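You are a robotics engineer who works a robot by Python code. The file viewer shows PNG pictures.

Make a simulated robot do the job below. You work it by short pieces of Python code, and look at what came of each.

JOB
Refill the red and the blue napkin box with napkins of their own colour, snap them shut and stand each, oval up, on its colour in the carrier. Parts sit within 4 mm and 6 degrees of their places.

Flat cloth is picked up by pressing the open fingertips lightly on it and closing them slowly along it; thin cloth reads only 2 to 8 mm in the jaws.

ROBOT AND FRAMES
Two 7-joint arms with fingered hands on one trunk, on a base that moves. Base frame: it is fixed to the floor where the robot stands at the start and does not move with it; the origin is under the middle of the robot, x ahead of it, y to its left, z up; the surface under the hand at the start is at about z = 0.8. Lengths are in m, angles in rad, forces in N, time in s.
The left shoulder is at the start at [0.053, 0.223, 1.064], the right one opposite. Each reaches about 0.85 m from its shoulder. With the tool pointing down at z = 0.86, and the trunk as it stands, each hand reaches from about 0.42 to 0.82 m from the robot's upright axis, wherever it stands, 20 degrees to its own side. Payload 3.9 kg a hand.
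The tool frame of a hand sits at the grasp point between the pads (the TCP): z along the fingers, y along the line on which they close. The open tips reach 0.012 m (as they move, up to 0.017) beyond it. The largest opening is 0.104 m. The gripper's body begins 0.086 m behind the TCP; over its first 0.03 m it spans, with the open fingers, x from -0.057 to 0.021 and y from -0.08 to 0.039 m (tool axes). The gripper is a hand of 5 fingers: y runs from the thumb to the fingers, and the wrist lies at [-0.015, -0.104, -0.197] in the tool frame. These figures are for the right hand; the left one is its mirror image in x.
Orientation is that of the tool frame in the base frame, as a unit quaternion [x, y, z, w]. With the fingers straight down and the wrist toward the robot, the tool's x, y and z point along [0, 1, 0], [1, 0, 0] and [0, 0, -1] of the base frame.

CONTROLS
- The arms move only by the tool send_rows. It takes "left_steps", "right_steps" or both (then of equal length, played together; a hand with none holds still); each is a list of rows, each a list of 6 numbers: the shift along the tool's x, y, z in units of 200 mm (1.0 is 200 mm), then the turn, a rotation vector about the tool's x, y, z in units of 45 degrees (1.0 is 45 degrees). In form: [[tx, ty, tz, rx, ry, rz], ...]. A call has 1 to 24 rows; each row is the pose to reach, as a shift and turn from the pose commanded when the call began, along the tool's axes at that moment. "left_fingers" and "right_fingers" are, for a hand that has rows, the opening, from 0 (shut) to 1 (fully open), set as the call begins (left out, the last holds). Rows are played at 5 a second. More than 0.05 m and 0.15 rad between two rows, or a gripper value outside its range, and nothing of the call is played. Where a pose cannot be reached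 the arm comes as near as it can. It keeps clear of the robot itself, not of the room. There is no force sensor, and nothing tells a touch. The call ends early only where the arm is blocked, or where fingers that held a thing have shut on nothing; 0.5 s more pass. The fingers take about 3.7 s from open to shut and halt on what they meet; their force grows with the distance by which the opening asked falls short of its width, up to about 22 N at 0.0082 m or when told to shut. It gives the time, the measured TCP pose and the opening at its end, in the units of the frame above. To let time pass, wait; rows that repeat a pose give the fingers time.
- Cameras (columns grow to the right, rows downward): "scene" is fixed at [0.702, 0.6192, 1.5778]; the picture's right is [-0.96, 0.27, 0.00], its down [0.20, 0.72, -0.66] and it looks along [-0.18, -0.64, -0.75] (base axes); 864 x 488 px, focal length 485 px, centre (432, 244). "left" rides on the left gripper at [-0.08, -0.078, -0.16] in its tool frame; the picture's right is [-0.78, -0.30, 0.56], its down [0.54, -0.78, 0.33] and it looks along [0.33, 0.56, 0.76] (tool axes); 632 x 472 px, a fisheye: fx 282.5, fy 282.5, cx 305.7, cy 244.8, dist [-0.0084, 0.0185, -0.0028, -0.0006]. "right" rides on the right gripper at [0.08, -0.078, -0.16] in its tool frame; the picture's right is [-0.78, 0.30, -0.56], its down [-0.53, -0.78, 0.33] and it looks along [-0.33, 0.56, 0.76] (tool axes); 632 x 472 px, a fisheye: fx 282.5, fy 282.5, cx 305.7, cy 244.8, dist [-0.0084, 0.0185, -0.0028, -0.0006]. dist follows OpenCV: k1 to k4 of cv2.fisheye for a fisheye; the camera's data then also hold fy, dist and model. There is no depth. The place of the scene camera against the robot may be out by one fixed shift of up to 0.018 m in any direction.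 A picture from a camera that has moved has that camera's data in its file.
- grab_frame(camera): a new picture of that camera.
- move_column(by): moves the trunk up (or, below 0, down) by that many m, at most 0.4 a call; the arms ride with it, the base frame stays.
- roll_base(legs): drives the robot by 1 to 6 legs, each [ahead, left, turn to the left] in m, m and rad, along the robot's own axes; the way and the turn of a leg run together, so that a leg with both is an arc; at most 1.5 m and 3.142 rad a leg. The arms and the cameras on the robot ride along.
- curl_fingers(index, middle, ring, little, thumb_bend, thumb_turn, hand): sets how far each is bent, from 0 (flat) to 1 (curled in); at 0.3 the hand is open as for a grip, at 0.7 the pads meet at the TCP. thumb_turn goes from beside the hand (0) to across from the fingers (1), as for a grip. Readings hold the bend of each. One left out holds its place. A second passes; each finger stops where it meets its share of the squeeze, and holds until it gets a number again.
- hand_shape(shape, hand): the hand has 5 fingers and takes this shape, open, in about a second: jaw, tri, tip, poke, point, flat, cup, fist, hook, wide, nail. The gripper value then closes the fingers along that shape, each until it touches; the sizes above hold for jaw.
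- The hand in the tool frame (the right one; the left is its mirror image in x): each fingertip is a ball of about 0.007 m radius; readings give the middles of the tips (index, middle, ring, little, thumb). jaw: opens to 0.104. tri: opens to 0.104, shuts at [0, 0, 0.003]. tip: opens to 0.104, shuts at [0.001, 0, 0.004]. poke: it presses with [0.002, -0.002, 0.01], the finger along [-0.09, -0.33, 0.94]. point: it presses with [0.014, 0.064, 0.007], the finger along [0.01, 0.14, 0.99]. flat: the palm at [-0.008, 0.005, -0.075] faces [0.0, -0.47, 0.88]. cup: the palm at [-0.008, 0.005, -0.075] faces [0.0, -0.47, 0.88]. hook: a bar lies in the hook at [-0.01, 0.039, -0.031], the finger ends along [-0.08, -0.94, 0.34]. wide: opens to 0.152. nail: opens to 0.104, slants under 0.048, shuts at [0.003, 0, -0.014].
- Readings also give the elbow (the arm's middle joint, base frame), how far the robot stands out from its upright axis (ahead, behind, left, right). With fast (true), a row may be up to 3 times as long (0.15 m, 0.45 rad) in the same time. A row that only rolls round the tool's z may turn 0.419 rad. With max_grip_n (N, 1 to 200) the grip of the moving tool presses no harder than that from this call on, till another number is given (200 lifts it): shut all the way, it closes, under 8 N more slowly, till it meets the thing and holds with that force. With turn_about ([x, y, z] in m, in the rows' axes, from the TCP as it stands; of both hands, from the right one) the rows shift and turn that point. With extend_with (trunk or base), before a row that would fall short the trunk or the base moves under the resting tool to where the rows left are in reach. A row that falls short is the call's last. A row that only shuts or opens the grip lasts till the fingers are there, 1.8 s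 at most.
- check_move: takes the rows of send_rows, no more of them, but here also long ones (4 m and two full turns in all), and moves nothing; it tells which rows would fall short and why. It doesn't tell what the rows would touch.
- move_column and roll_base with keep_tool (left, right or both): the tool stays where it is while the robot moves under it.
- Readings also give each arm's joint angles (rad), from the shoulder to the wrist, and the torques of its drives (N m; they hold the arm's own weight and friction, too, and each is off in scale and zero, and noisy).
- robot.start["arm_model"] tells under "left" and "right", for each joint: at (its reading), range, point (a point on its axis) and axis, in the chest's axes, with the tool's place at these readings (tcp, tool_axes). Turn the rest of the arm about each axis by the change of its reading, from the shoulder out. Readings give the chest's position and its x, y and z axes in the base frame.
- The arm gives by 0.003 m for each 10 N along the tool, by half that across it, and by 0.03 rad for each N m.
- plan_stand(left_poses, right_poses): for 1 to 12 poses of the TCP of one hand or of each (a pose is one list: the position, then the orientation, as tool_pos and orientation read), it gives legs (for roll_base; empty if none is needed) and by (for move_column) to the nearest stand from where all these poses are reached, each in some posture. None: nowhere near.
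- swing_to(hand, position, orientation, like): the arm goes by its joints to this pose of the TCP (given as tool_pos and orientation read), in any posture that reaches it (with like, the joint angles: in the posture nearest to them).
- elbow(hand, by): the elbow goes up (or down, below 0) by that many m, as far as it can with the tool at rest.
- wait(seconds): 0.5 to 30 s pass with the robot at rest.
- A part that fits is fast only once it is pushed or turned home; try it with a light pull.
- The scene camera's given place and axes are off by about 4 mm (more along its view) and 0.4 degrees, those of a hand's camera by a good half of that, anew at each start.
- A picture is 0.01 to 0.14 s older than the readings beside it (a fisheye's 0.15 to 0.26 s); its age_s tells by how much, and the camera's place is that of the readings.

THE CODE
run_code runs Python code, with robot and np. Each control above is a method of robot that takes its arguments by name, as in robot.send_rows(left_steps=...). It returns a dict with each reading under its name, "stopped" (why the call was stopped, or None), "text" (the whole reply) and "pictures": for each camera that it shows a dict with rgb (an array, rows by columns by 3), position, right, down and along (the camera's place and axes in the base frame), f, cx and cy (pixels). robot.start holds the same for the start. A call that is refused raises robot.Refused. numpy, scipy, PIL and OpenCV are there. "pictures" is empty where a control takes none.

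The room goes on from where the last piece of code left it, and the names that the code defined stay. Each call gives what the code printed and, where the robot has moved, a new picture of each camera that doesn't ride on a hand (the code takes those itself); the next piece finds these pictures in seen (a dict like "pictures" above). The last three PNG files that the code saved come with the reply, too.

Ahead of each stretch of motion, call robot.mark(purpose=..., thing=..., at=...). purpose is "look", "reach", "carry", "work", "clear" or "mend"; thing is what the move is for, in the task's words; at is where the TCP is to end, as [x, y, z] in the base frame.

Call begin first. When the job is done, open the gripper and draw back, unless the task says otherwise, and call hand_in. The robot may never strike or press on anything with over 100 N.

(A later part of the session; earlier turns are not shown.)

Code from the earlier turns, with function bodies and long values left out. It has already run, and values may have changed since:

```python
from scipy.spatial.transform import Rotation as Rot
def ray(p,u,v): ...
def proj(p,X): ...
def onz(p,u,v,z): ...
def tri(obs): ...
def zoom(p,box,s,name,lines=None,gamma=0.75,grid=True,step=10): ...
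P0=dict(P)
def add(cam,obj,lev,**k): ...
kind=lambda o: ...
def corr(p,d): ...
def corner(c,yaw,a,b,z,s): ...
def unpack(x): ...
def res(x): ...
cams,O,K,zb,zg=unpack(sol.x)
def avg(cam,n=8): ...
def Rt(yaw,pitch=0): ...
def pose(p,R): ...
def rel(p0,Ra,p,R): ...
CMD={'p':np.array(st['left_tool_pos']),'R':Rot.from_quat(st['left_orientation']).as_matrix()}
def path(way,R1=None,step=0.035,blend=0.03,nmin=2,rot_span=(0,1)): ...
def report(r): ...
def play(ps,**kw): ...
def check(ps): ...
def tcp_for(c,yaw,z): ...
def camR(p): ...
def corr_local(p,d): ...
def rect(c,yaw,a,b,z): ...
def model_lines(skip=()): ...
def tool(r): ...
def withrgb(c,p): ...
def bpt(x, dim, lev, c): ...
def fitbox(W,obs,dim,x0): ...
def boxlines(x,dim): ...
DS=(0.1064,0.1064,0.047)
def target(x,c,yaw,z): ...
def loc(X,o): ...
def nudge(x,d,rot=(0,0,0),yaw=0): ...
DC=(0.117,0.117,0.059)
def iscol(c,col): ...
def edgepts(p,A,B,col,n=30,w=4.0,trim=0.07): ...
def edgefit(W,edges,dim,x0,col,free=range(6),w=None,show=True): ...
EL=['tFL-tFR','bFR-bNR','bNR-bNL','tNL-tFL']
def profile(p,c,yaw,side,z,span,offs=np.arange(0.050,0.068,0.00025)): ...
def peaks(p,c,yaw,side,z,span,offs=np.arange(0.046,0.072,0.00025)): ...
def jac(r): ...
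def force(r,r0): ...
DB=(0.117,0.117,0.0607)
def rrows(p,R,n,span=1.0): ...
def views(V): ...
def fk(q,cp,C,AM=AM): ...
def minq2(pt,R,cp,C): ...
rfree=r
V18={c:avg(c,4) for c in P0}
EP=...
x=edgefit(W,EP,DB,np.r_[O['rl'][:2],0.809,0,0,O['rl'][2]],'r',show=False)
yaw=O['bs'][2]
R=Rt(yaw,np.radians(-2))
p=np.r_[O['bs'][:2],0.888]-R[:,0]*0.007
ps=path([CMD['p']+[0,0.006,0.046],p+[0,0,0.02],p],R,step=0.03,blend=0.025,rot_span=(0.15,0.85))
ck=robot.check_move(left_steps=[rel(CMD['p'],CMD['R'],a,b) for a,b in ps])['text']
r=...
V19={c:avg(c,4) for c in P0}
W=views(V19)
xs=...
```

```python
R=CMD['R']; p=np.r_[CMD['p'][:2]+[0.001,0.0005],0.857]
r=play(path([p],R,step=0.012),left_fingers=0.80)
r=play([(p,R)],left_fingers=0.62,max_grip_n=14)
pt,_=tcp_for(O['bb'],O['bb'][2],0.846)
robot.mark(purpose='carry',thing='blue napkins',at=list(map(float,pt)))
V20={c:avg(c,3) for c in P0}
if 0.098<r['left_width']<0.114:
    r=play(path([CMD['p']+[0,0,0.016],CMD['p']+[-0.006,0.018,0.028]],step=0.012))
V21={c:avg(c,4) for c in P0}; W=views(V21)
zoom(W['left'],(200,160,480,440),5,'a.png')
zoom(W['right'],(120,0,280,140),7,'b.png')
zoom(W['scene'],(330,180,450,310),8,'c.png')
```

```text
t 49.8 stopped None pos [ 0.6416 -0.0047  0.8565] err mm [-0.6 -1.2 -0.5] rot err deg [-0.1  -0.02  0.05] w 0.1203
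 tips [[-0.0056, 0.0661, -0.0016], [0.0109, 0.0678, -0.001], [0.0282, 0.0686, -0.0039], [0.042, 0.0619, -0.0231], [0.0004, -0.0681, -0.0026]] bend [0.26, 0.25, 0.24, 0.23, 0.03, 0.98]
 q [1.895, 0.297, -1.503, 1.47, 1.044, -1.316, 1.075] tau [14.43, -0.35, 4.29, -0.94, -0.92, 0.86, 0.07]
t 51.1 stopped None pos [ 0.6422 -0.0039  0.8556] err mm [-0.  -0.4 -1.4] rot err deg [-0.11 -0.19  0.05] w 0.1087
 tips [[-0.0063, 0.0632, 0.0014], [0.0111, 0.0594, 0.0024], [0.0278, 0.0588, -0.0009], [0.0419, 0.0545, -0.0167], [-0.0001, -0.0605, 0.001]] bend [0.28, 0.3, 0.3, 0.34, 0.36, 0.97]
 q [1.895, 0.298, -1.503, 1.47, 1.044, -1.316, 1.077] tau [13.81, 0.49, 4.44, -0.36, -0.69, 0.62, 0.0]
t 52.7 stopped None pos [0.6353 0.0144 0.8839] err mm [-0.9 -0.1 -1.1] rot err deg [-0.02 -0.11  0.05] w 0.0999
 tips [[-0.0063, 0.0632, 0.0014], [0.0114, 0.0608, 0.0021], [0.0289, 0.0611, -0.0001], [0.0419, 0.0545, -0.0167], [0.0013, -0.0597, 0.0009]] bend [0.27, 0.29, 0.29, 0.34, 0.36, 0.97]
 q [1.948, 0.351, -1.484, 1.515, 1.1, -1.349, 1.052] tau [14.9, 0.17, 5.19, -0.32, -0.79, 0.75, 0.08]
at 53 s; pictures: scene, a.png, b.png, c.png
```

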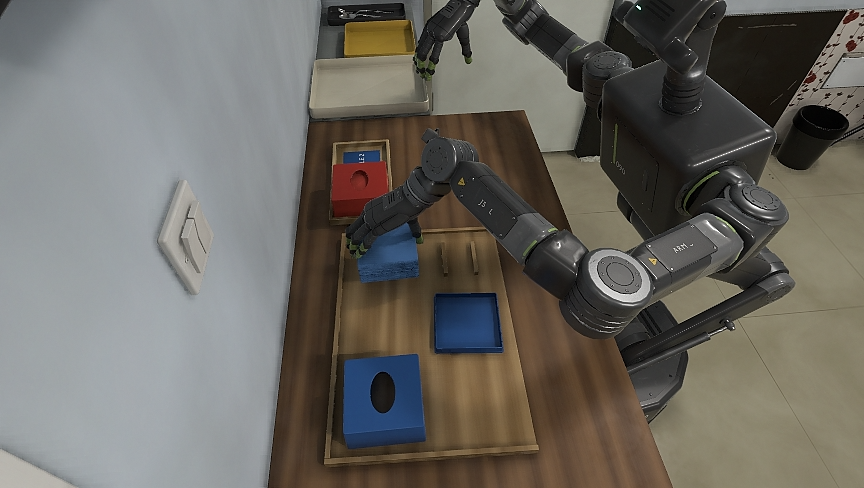

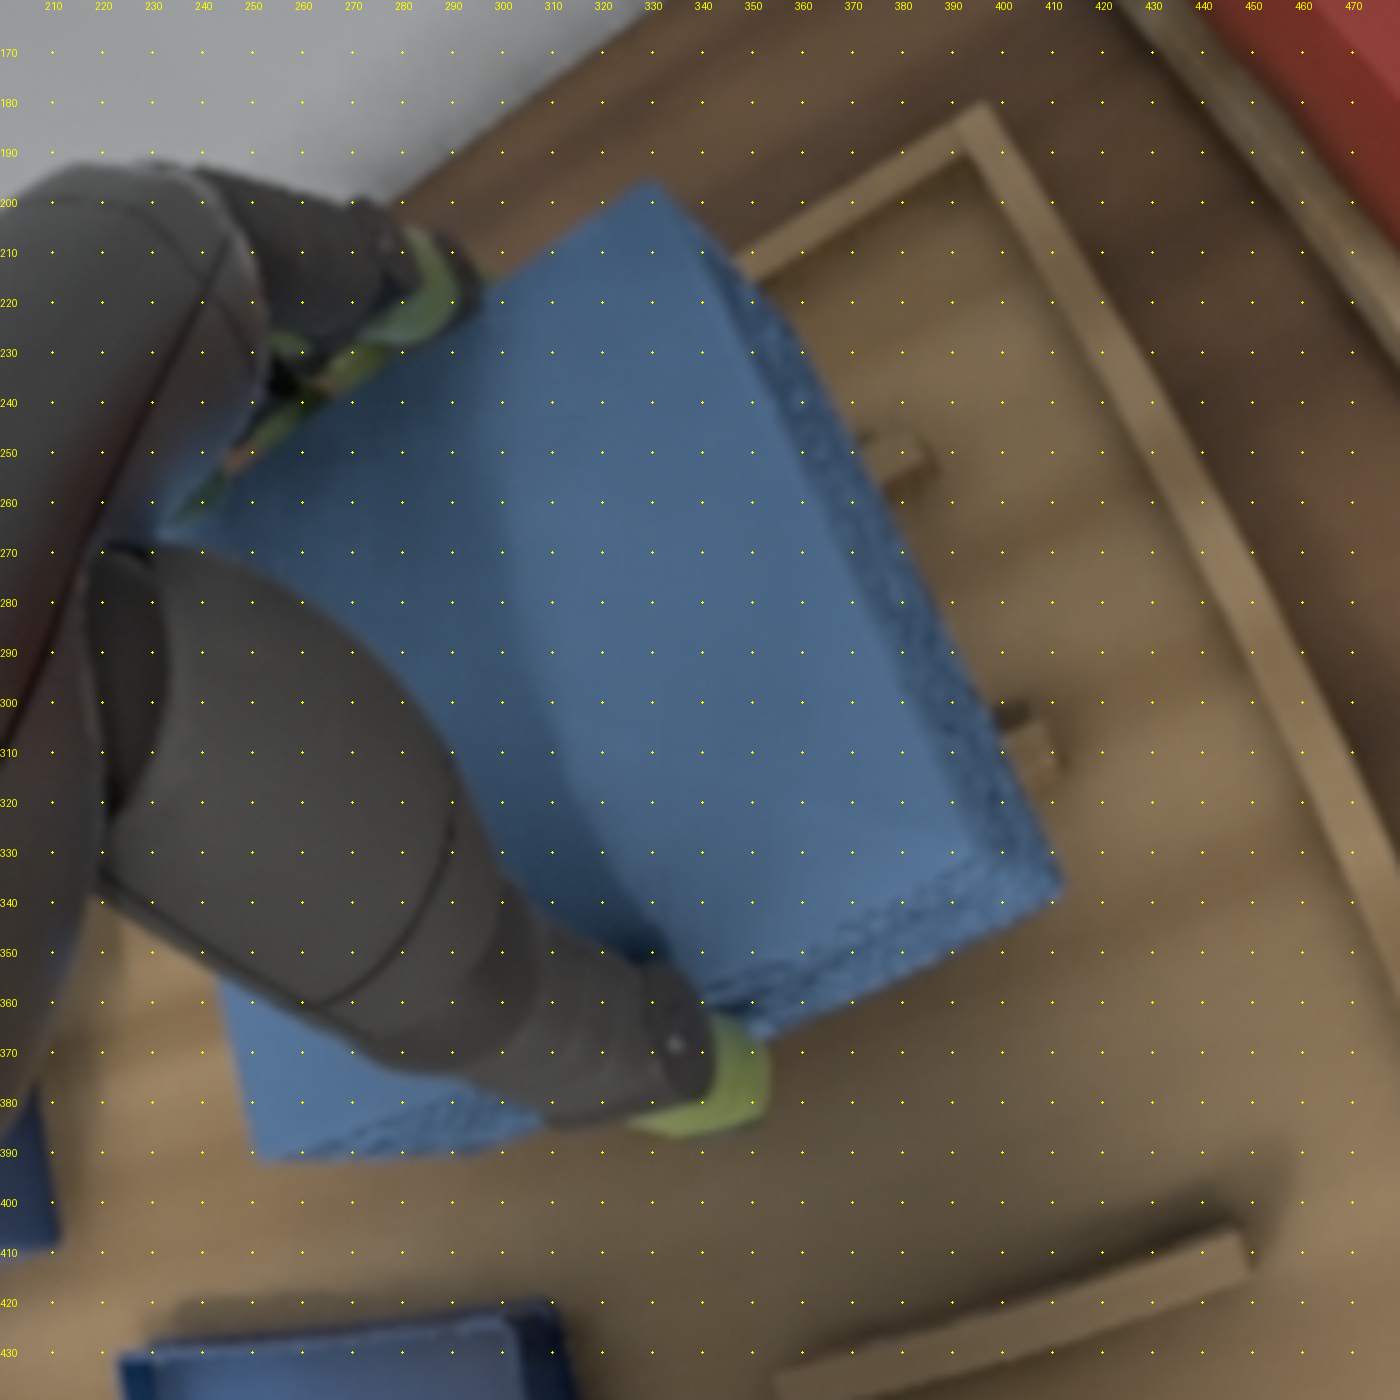

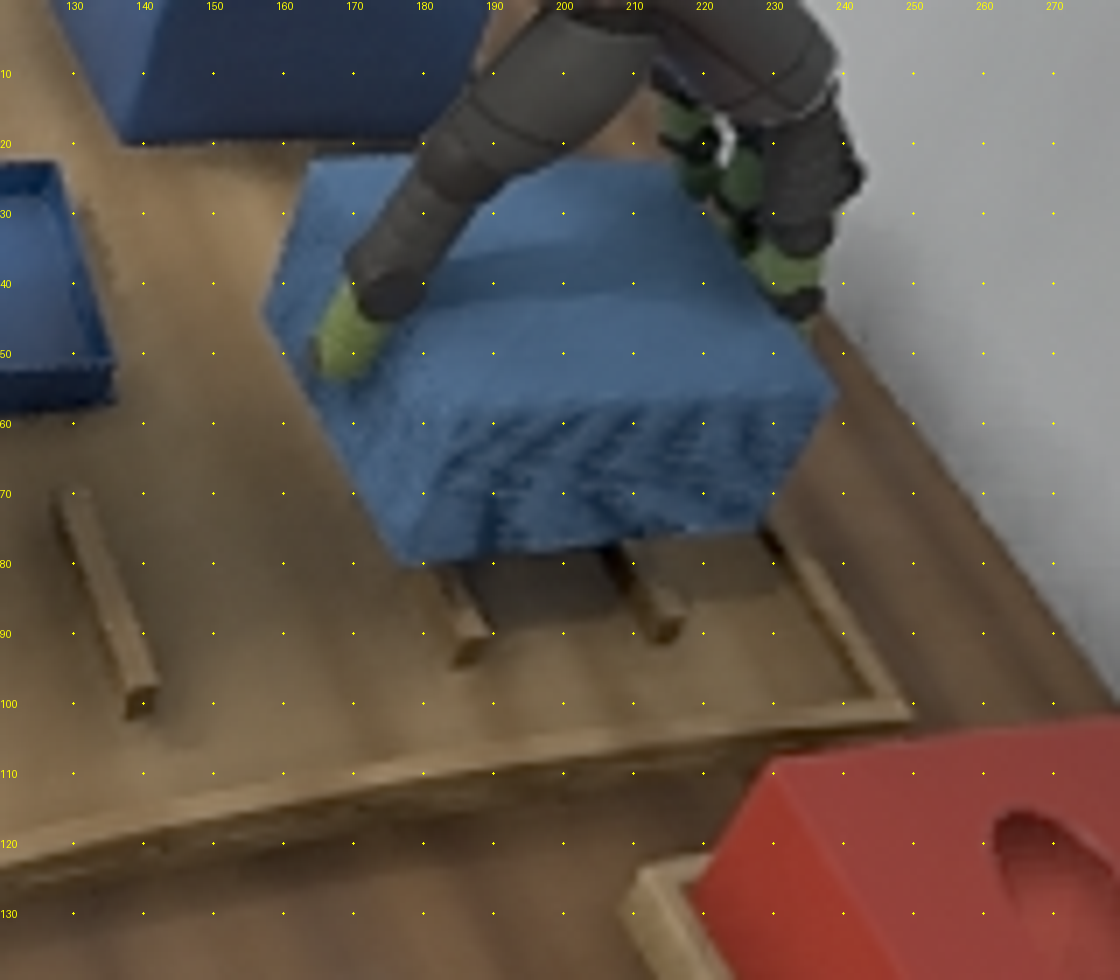

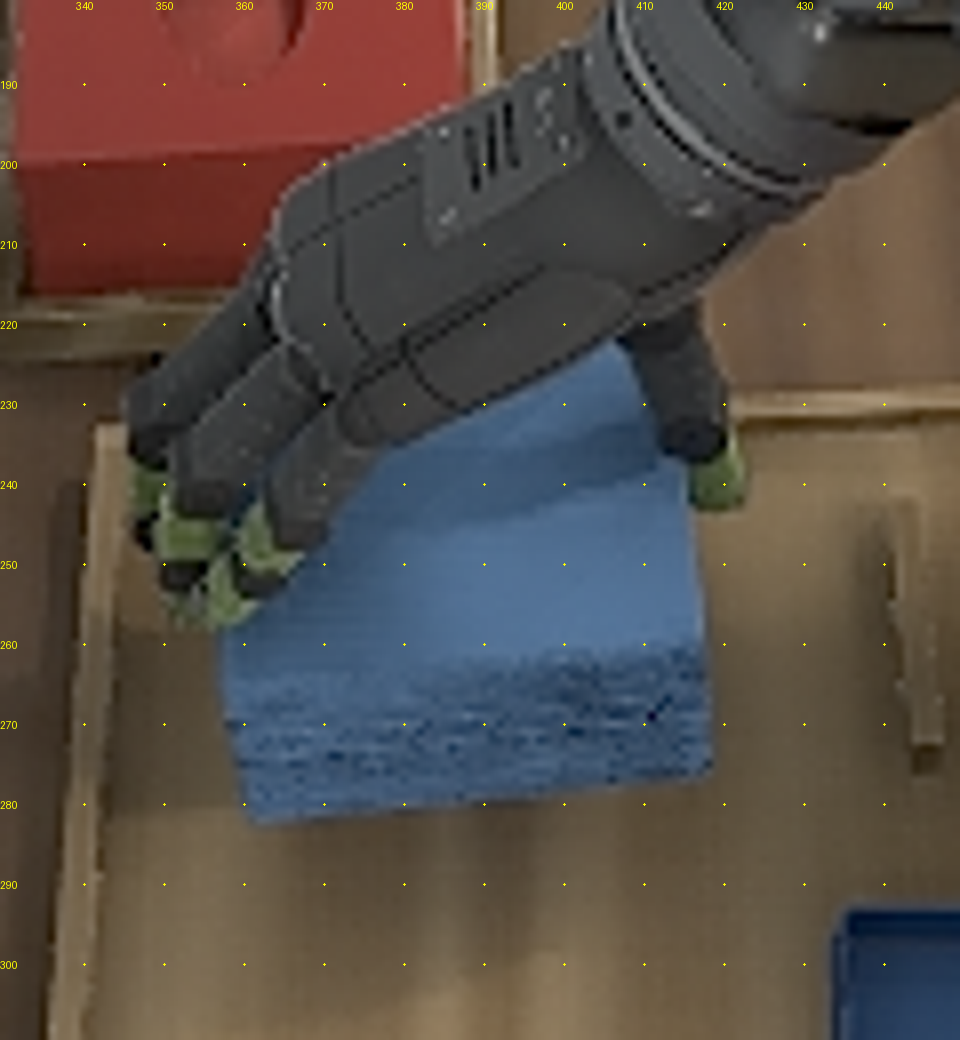

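```python
ob={'left':dict(tFR=(329.7,194.7),tNR=(394,329.5),tNL=(251,392.3),bNR=(413.3,337),bNL=(294,390.3),bFR=(357,223.5)),
'right':dict(tNL=(163.7,21.7),tFR=(239,55.3),tNR=(184.5,58.5),bNL=(156.7,44),bNR=(176.3,80.5),bFR=(227.5,74.7)),
'scene':dict(tFL=(356.7,264.5),tNL=(418,259.7),bFL=(360.5,282.7),bNL=(418.7,276))}
x=fitbox(W,ob,DS,np.r_[0.637,0.02,0.853,0,0,-.15])
x=edgefit(W,{'left':EL+['bFR-tFR','bNL-tNL'],'scene':['bFL-bNL','tNL-tNR','bFL-tFL'],'right':['tFL-tNL','bNL-tNL','bNL-bNR','bFR-tFR','bNR-bFR']},DS,x,'b',show=False)
p,R=target(x,O['bb'],O['bb'][2],0.834); print(p)
if abs(Rot.from_rotvec(x[3:]).as_euler('ZYX',degrees=True)[1:]).max()<5:
    r=play(path([p+[0.004,-0.006,0.02],p],R,step=0.028,blend=0.02,rot_span=(0,0.8))); print(r['left_elbow'])
V22={c:avg(c,4) for c in P0}; W=views(V22)
zoom(W['left'],(220,170,480,430),5,'a.png',gamma=.6)
zoom(W['right'],(50,0,170,80),9,'b.png',gamma=.6)
zoom(W['scene'],(410,250,530,365),9,'c.png',gamma=.6)
```

```text
bottom centre [0.6374 0.022  0.8512] yaw,pitch,roll [-8.48  0.64  1.15] rms 0.67
[ 0.  -0.5  0.1 -0.1 -0.  -0.2  0.1  0.2 -2.3  0.8 -0.1 -0.9 -0.9  1.3 -0.1  0.9  0.1 -0.1 -0.9  0.3 -0.2 -0.1  0.3  0.3  0.6  1.4 -0.3  0.1  0.
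 -0.4 -0.2  0.3]
bottom centre [0.6374 0.0221 0.8511] ypr [-8.31  1.3   1.27]
[0.5257 0.1702 0.868 ]
t 55.0 stopped None pos [0.5242 0.1691 0.8668] err mm [-1.5 -1.1 -1.2] rot err deg [ 0.04 -0.13  0.33] w 0.0996
 tips [[-0.0063, 0.0632, 0.0014], [0.0114, 0.0608, 0.0021], [0.0289, 0.0611, -0.0001], [0.0419, 0.0545, -0.0167], [0.0006, -0.058, 0.0007]] bend [0.28, 0.29, 0.29, 0.34, 0.36, 0.97]
 q [1.866, 0.983, -1.407, 2.131, 1.155, -1.276, 0.949] tau [10.36, -0.32, 4.44, -1.22, -0.89, 1.01, 0.06]
[0.279, 0.4866, 1.0114]
at 55 s; pictures: scene, a.png, b.png, c.png
```

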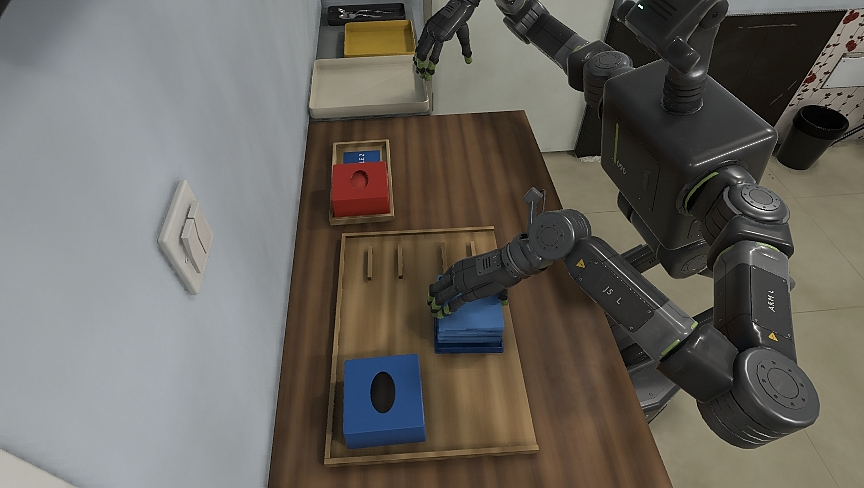

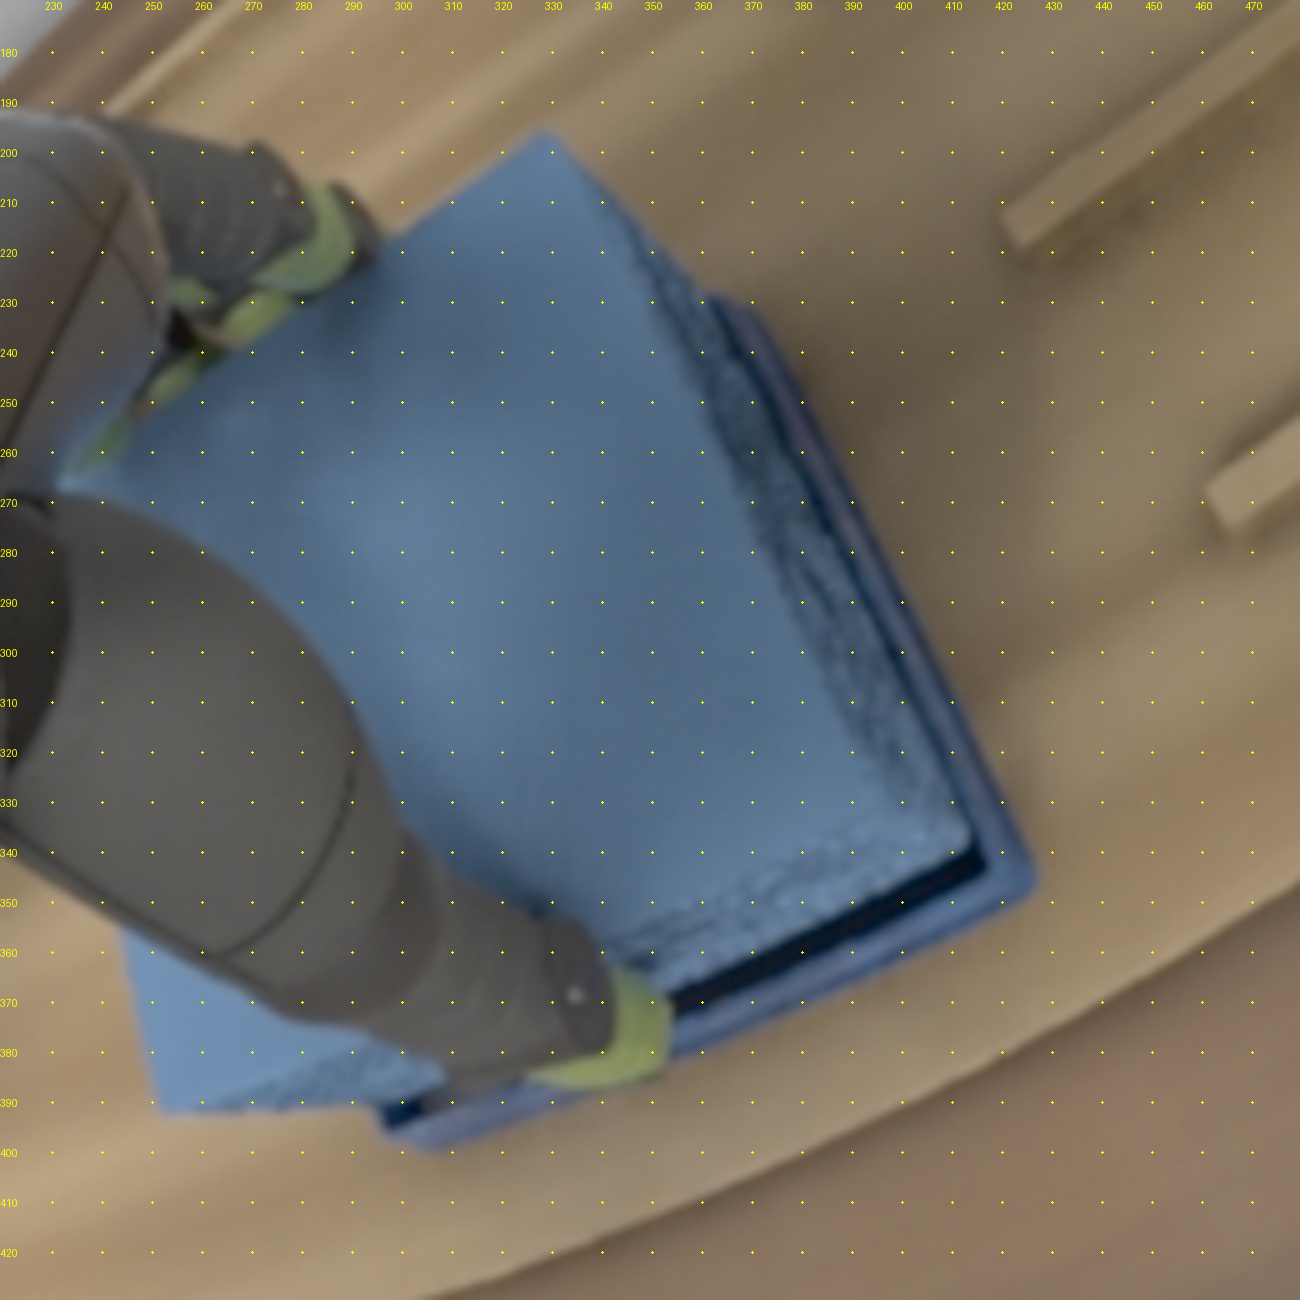

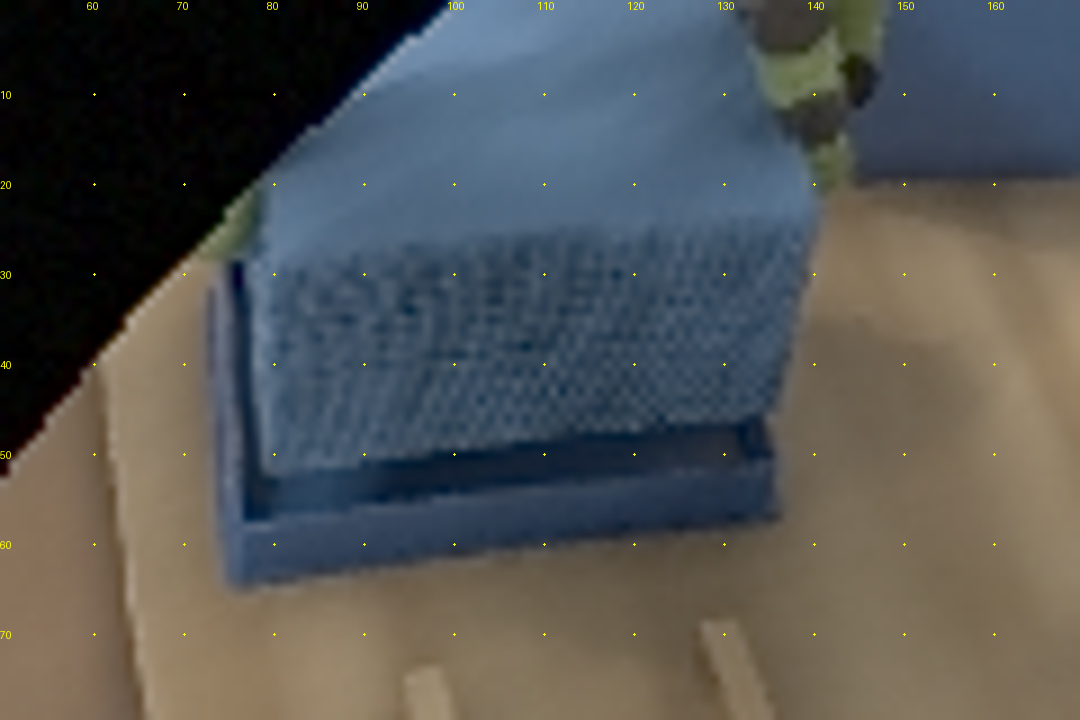

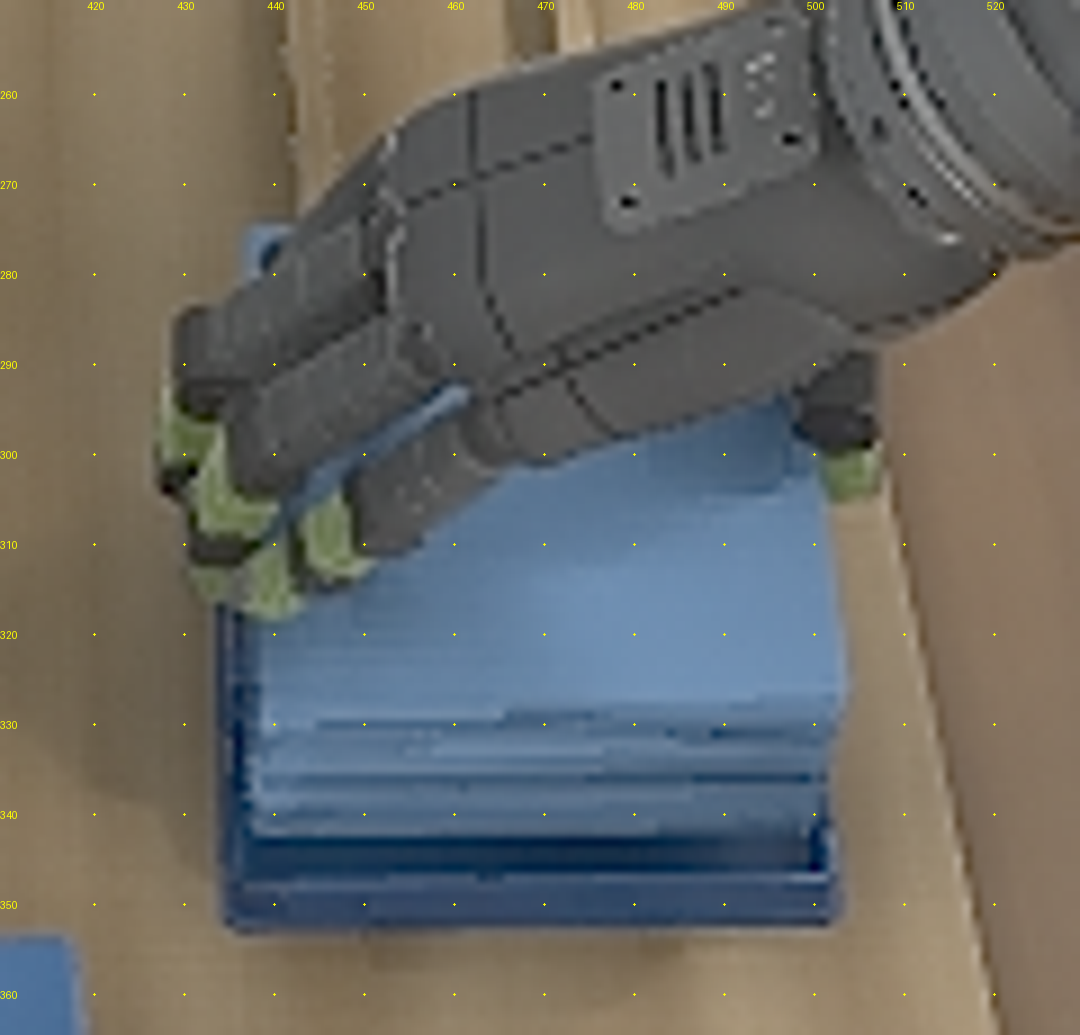

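```python
ob={'left':dict(tFR=(328.7,194.7),tNL=(252,392.7),bNR=(414,338),bNL=(295,390.5)),
'right':dict(tFR=(141,22.5),tNR=(80,28.5),bNR=(78.7,52.7),bFR=(135.3,46.2)),
'scene':dict(tFR=(436.7,274.5),tNL=(503.7,326.5),bFL=(437.5,342.5),bNL=(501,341.7))}
x=fitbox(W,ob,DS,np.r_[O['bb'][:2],0.834,0,0,O['bb'][2]]); print(loc(x[:3],'bb'))
of=np.arange(.046,.064,.00025); cb,yb=O['bb'],O['bb'][2]
for cam,side,sps in(('left','R',[(-.05,-.02),(.02,.05)]),('left','N',[(-.05,-.03),(-.02,0),(.046,.051)]),('scene','L',[(-.05,-.02),(.02,.05)]),('right','R',[(-.05,-.02),(.02,.05)]),('right','N',[(-.05,-.01)])):
    for nm,z in(('stack',x[2]),('rim',.8241),('foot',.8105)):
        print(cam,side,nm,[peaks(W[cam],cb,yb,side,z,s,of) for s in sps])
for nm,z,pts in(('stack',x[2],[(414,338),(295,390.5)]),('rim in',.8241,[(417.3,343.3),(297,395.7)]),('foot',.8105,[(428,348),(305,400.5),(370,231)])):
    print(nm,[loc(onz(W['left'],*uv,z),'bb') for uv in pts])
```

```text
bottom centre [0.5287 0.1753 0.8345] yaw,pitch,roll [-14.44  -0.41  -1.23] rms 0.81
[ 0.1 -0.6  0.4  0.   0.5 -1.6 -1.3  0.9 -1.2  1.1 -1.   0.  -0.8 -1.  -0.3 -1.  -0.2  1.  -0.3  1.2  0.   0.  -1.   0.1]
[  0.7  -1.3 834.5]
left R stack [[(54.0, 6.6), (56.3, 4.7), (58.5, 4.6), (60.5, 6.0)], [(46.5, 2.5), (48.8, 1.2), (53.8, 3.5), (56.3, 3.0), (58.8, 1.3), (60.8, 2.2)]]
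left R rim [[(52.3, 6.5), (54.5, 4.3), (57.0, 4.3), (59.3, 5.8)], [(52.0, 3.7), (54.8, 3.2), (57.3, 1.9), (59.3, 2.7)]]
left R foot [[(50.0, 5.8), (52.3, 3.9), (55.3, 4.0), (57.5, 5.6)], [(49.8, 3.6), (52.8, 3.0), (55.5, 2.4), (57.8, 2.7)]]
left N stack [[(53.0, 15.7), (58.0, 11.5), (61.3, 5.9), (63.3, 6.2)], [(49.5, 3.6), (53.0, 11.2), (58.0, 7.6), (61.3, 3.9), (63.3, 4.5)], [(47.0, 2.1), (52.5, 4.2), (57.8, 7.1)]]
left N rim [[(51.0, 15.1), (56.3, 11.1), (59.8, 5.7), (62.0, 6.7)], [(51.3, 13.5), (56.3, 9.0), (59.8, 4.1), (62.0, 5.7)], [(51.5, 11.1), (55.8, 11.7), (61.8, 4.2)]]
left N foot [[(48.5, 13.9), (54.0, 10.6), (57.8, 5.3), (60.0, 6.5)], [(48.5, 13.4), (54.0, 8.5), (57.8, 3.8), (60.0, 5.4)], [(48.5, 1.6), (53.8, 5.1), (57.5, 1.5), (60.3, 4.3)]]
scene L stack [[(53.0, 3.4), (61.3, 7.1), (63.0, 3.5)], [(47.0, 3.1), (52.8, 10.1), (61.5, 3.8)]]
scene L rim [[(47.2, 3.7), (55.5, 6.6), (57.5, 3.1)], [(47.0, 10.0), (55.8, 3.8), (58.5, 3.6)]]
scene L foot [[(47.8, 6.2), (49.8, 2.6), (57.5, 2.6), (59.5, 10.3), (61.5, 2.7)], [(48.2, 3.7), (51.0, 3.6), (56.8, 1.2), (60.3, 3.5), (62.5, 1.1)]]
right R stack [[(56.5, 2.9)], [(55.0, 2.3)]]
right R rim [[(57.0, 2.5), (60.8, 0.9)], [(57.0, 1.1), (62.5, 0.3)]]
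right R foot [[(61.0, 3.6)], [(55.8, 0.6), (61.0, 1.9)]]
right N stack [[(48.0, 3.1), (50.8, 9.7), (54.8, 6.8), (58.0, 2.6), (60.0, 3.0)]]
right N rim [[(49.5, 6.8), (53.8, 6.8), (57.0, 3.3), (59.3, 3.9)]]
right N foot [[(48.0, 2.6), (53.0, 5.4), (56.3, 2.3), (58.3, 4.1)]]
stack [array([-52.8, -54.1, 834.5]), array([-52.8,  49. , 834.5])]
rim in [array([-55.5, -53. , 824.1]), array([-55.7,  55.7, 824.1])]
foot [array([-60.3, -56.8, 810.5]), array([-60.2,  58.3, 810.5]), array([ 56.7, -56.9, 810.5])]
at 55 s; pictures: none, as the robot has not moved
```

```python
rfree=r
p,R=nudge(x,[-0.0012,0.0016,0],(0.8,0.2,-0.2),O['bb'][2])
r=play([(p-[0,0,dz],R) for dz in(0.0015,0.0045,0.008,0.012,0.016,0.019,0.0205)]); print(force(r,rfree))
V23={c:avg(c,4) for c in P0}; W=views(V23)
zoom(W['left'],(220,170,480,430),5,'a.png',gamma=.6)
zoom(W['right'],(50,0,170,80),9,'b.png',gamma=.6)
zoom(W['scene'],(410,250,530,365),9,'c.png',gamma=.6)
```

```text
t 56.6 stopped None pos [0.5248 0.1708 0.8479] err mm [-0.1 -0.8  0.4] rot err deg [ 0.03 -0.23  0.13] w 0.0999
 tips [[-0.0063, 0.0632, 0.0014], [0.0114, 0.0608, 0.0021], [0.0271, 0.0612, -0.0012], [0.0419, 0.0545, -0.0167], [-0.0005, -0.0591, 0.0009]] bend [0.28, 0.29, 0.29, 0.34, 0.36, 0.97]
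 q [1.848, 0.984, -1.452, 2.138, 1.105, -1.243, 0.962] tau [8.96, 0.11, 3.39, -0.05, -0.63, 0.82, 0.01]
[-3.5  0.9 -1.6]
at 57 s; pictures: scene, a.png, b.png, c.png
```

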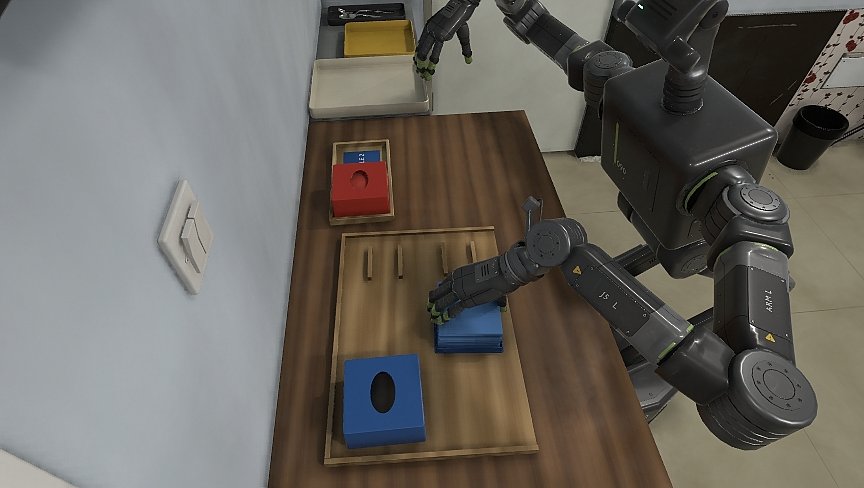

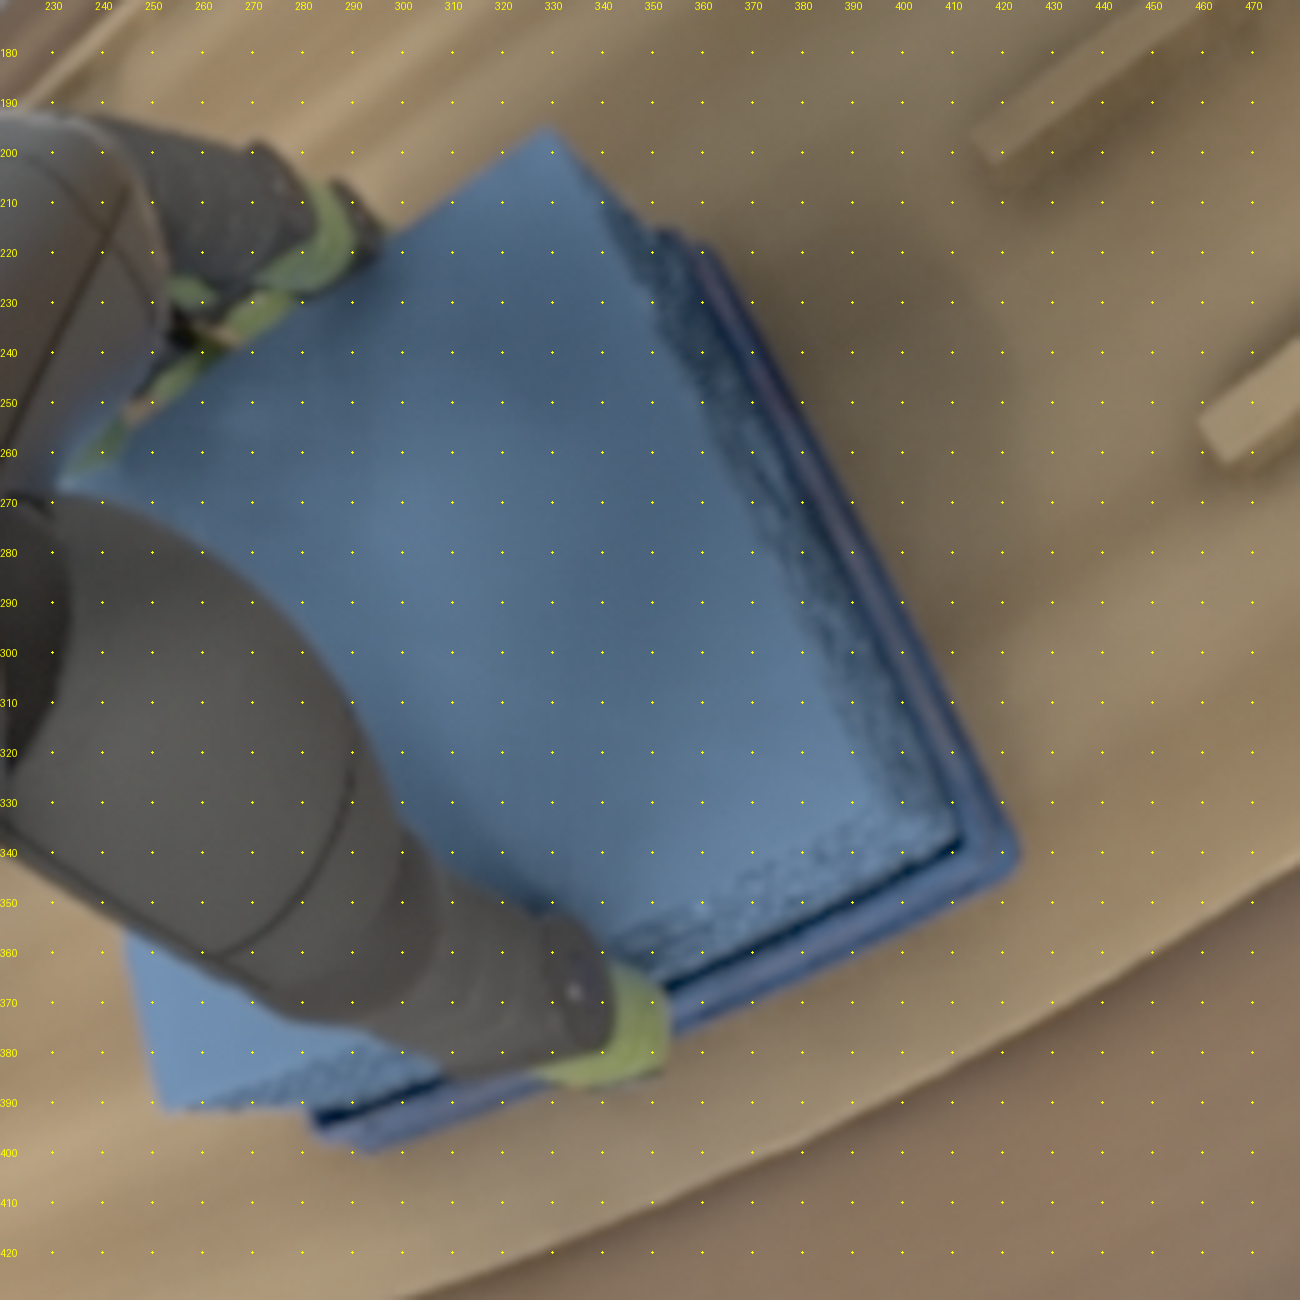

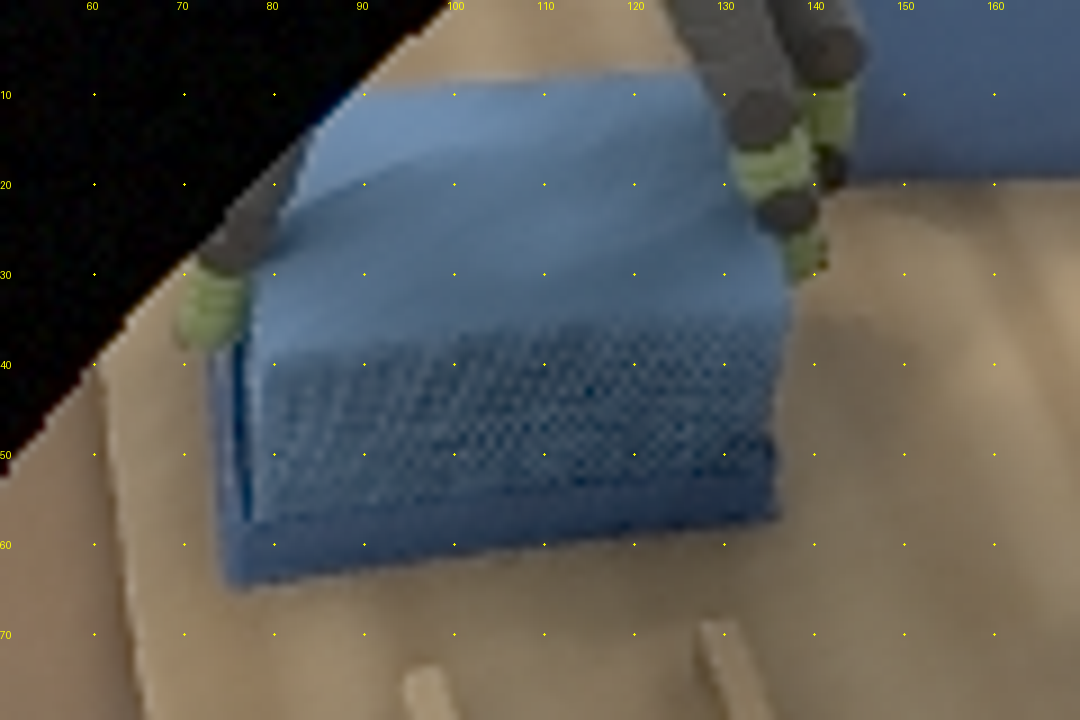

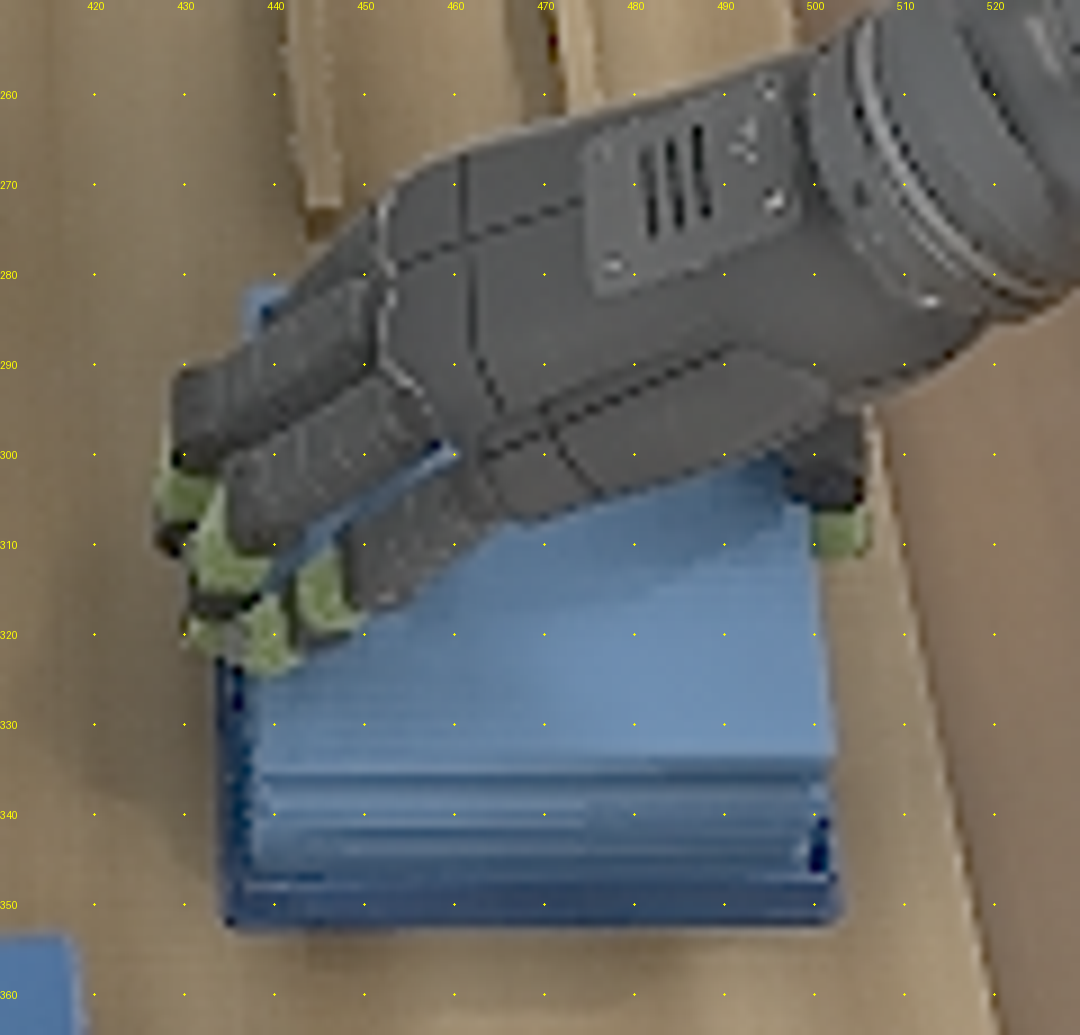

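```python
robot.mark(purpose='clear',thing='blue napkins',at=list(map(float,CMD['p'])))
r=play([(CMD['p'],CMD['R'])],left_fingers=0.86)
R=Rt(O['bc'][2],np.radians(-1.5)); p=np.r_[O['bc'][:2],0.886]-R[:,0]*0.007
ps=path([np.r_[CMD['p'][:2],0.908],np.r_[p[:2],0.908],p],R,step=0.03,blend=0.025,rot_span=(0.15,0.85))
ck=robot.check_move(left_steps=[rel(CMD['p'],CMD['R'],a,b) for a,b in ps])['text']; print(ck)
if r['left_width']>0.12 and ck.startswith('every'):
    robot.mark(purpose='reach',thing='blue box cover',at=[float(p[0]),float(p[1]),0.855])
    r=play(ps); print(r['left_elbow'])
V24={c:avg(c,4) for c in P0}; W=views(V24)
xc=edgefit(W,{'left':['tFL-tFR','bFR-bNR','bNR-bNL','bFR-tFR']},DC,np.r_[O['bc'][:2],.809,0,0,O['bc'][2]],'b',free=[0,1,2,5]); print(loc(xc[:3],'bc'))
xs=edgefit(W,{'scene':['tFR-tNR','tNR-tNL'],'right':['tFL-tFR','tFL-tNL']},DS,np.r_[O['bb'][:2],.8156,0,0,O['bb'][2]],'b',free=[0,1,2,5])
zoom(W['left'],(160,60,632,472),3,'a.png',boxlines(xc,DC),grid=False)
zoom(W['right'],(50,0,220,80),7,'b.png',gamma=.6)
```

```text
t 58.2 stopped None pos [0.5238 0.1709 0.846 ] err mm [-1.1 -0.7 -1.5] rot err deg [ 0.03 -0.23  0.22] w 0.1322
 tips [[-0.0064, 0.0724, -0.006], [0.0112, 0.0732, -0.0036], [0.028, 0.0731, -0.008], [0.0434, 0.0661, -0.0262], [0.0005, -0.0737, -0.0061]] bend [0.22, 0.22, 0.21, 0.17, 0.0, 1.0]
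 q [1.847, 0.986, -1.454, 2.14, 1.1, -1.243, 0.963] tau [9.54, -0.71, 4.6, -0.12, -0.79, 0.73, 0.13]
every row is in reach
left fingertips at the last pose, as now bent (base frame): [[0.77, 0.265, 0.893], [0.774, 0.281, 0.891], [0.776, 0.298, 0.895], [0.772, 0.314, 0.913], [0.627, 0.295, 0.889]]
t 61.1 stopped None pos [0.6998 0.2833 0.8845] err mm [-1.6  0.3 -1.5] rot err deg [ 0.12 -0.14 -0.06] w 0.1322
 tips [[-0.0064, 0.0724, -0.006], [0.0112, 0.0732, -0.0036], [0.028, 0.0731, -0.008], [0.0434, 0.0661, -0.0262], [0.0005, -0.0737, -0.0061]] bend [0.22, 0.23, 0.21, 0.17, 0.0, 1.0]
 q [1.885, 0.789, -1.401, 1.292, 1.328, -1.155, 0.358] tau [13.47, -0.15, 3.9, 0.26, -0.41, 1.3, 0.09]
[0.3254, 0.4405, 1.0139]
   left tFL tFR 30 -0.04 0.19
   left bFR bNR 9 -0.6 0.12
   left bNR bNL 21 0.0 0.19
   left bFR tFR 22 -0.39 0.54
bottom centre [0.7019 0.2918 0.8097] ypr [-9.43  0.    0.  ]
[ -1.1   1.8 809.7]
   scene tFR tNR 2 0.15 0.03
   scene tNR tNL 4 -0.79 0.07
   right tFL tFR 22 -0.07 0.17
   right tFL tNL 23 -0.02 0.28
bottom centre [0.5276 0.1751 0.8147] ypr [-14.88   0.     0.  ]
at 61 s; pictures: scene, a.png, b.png
```

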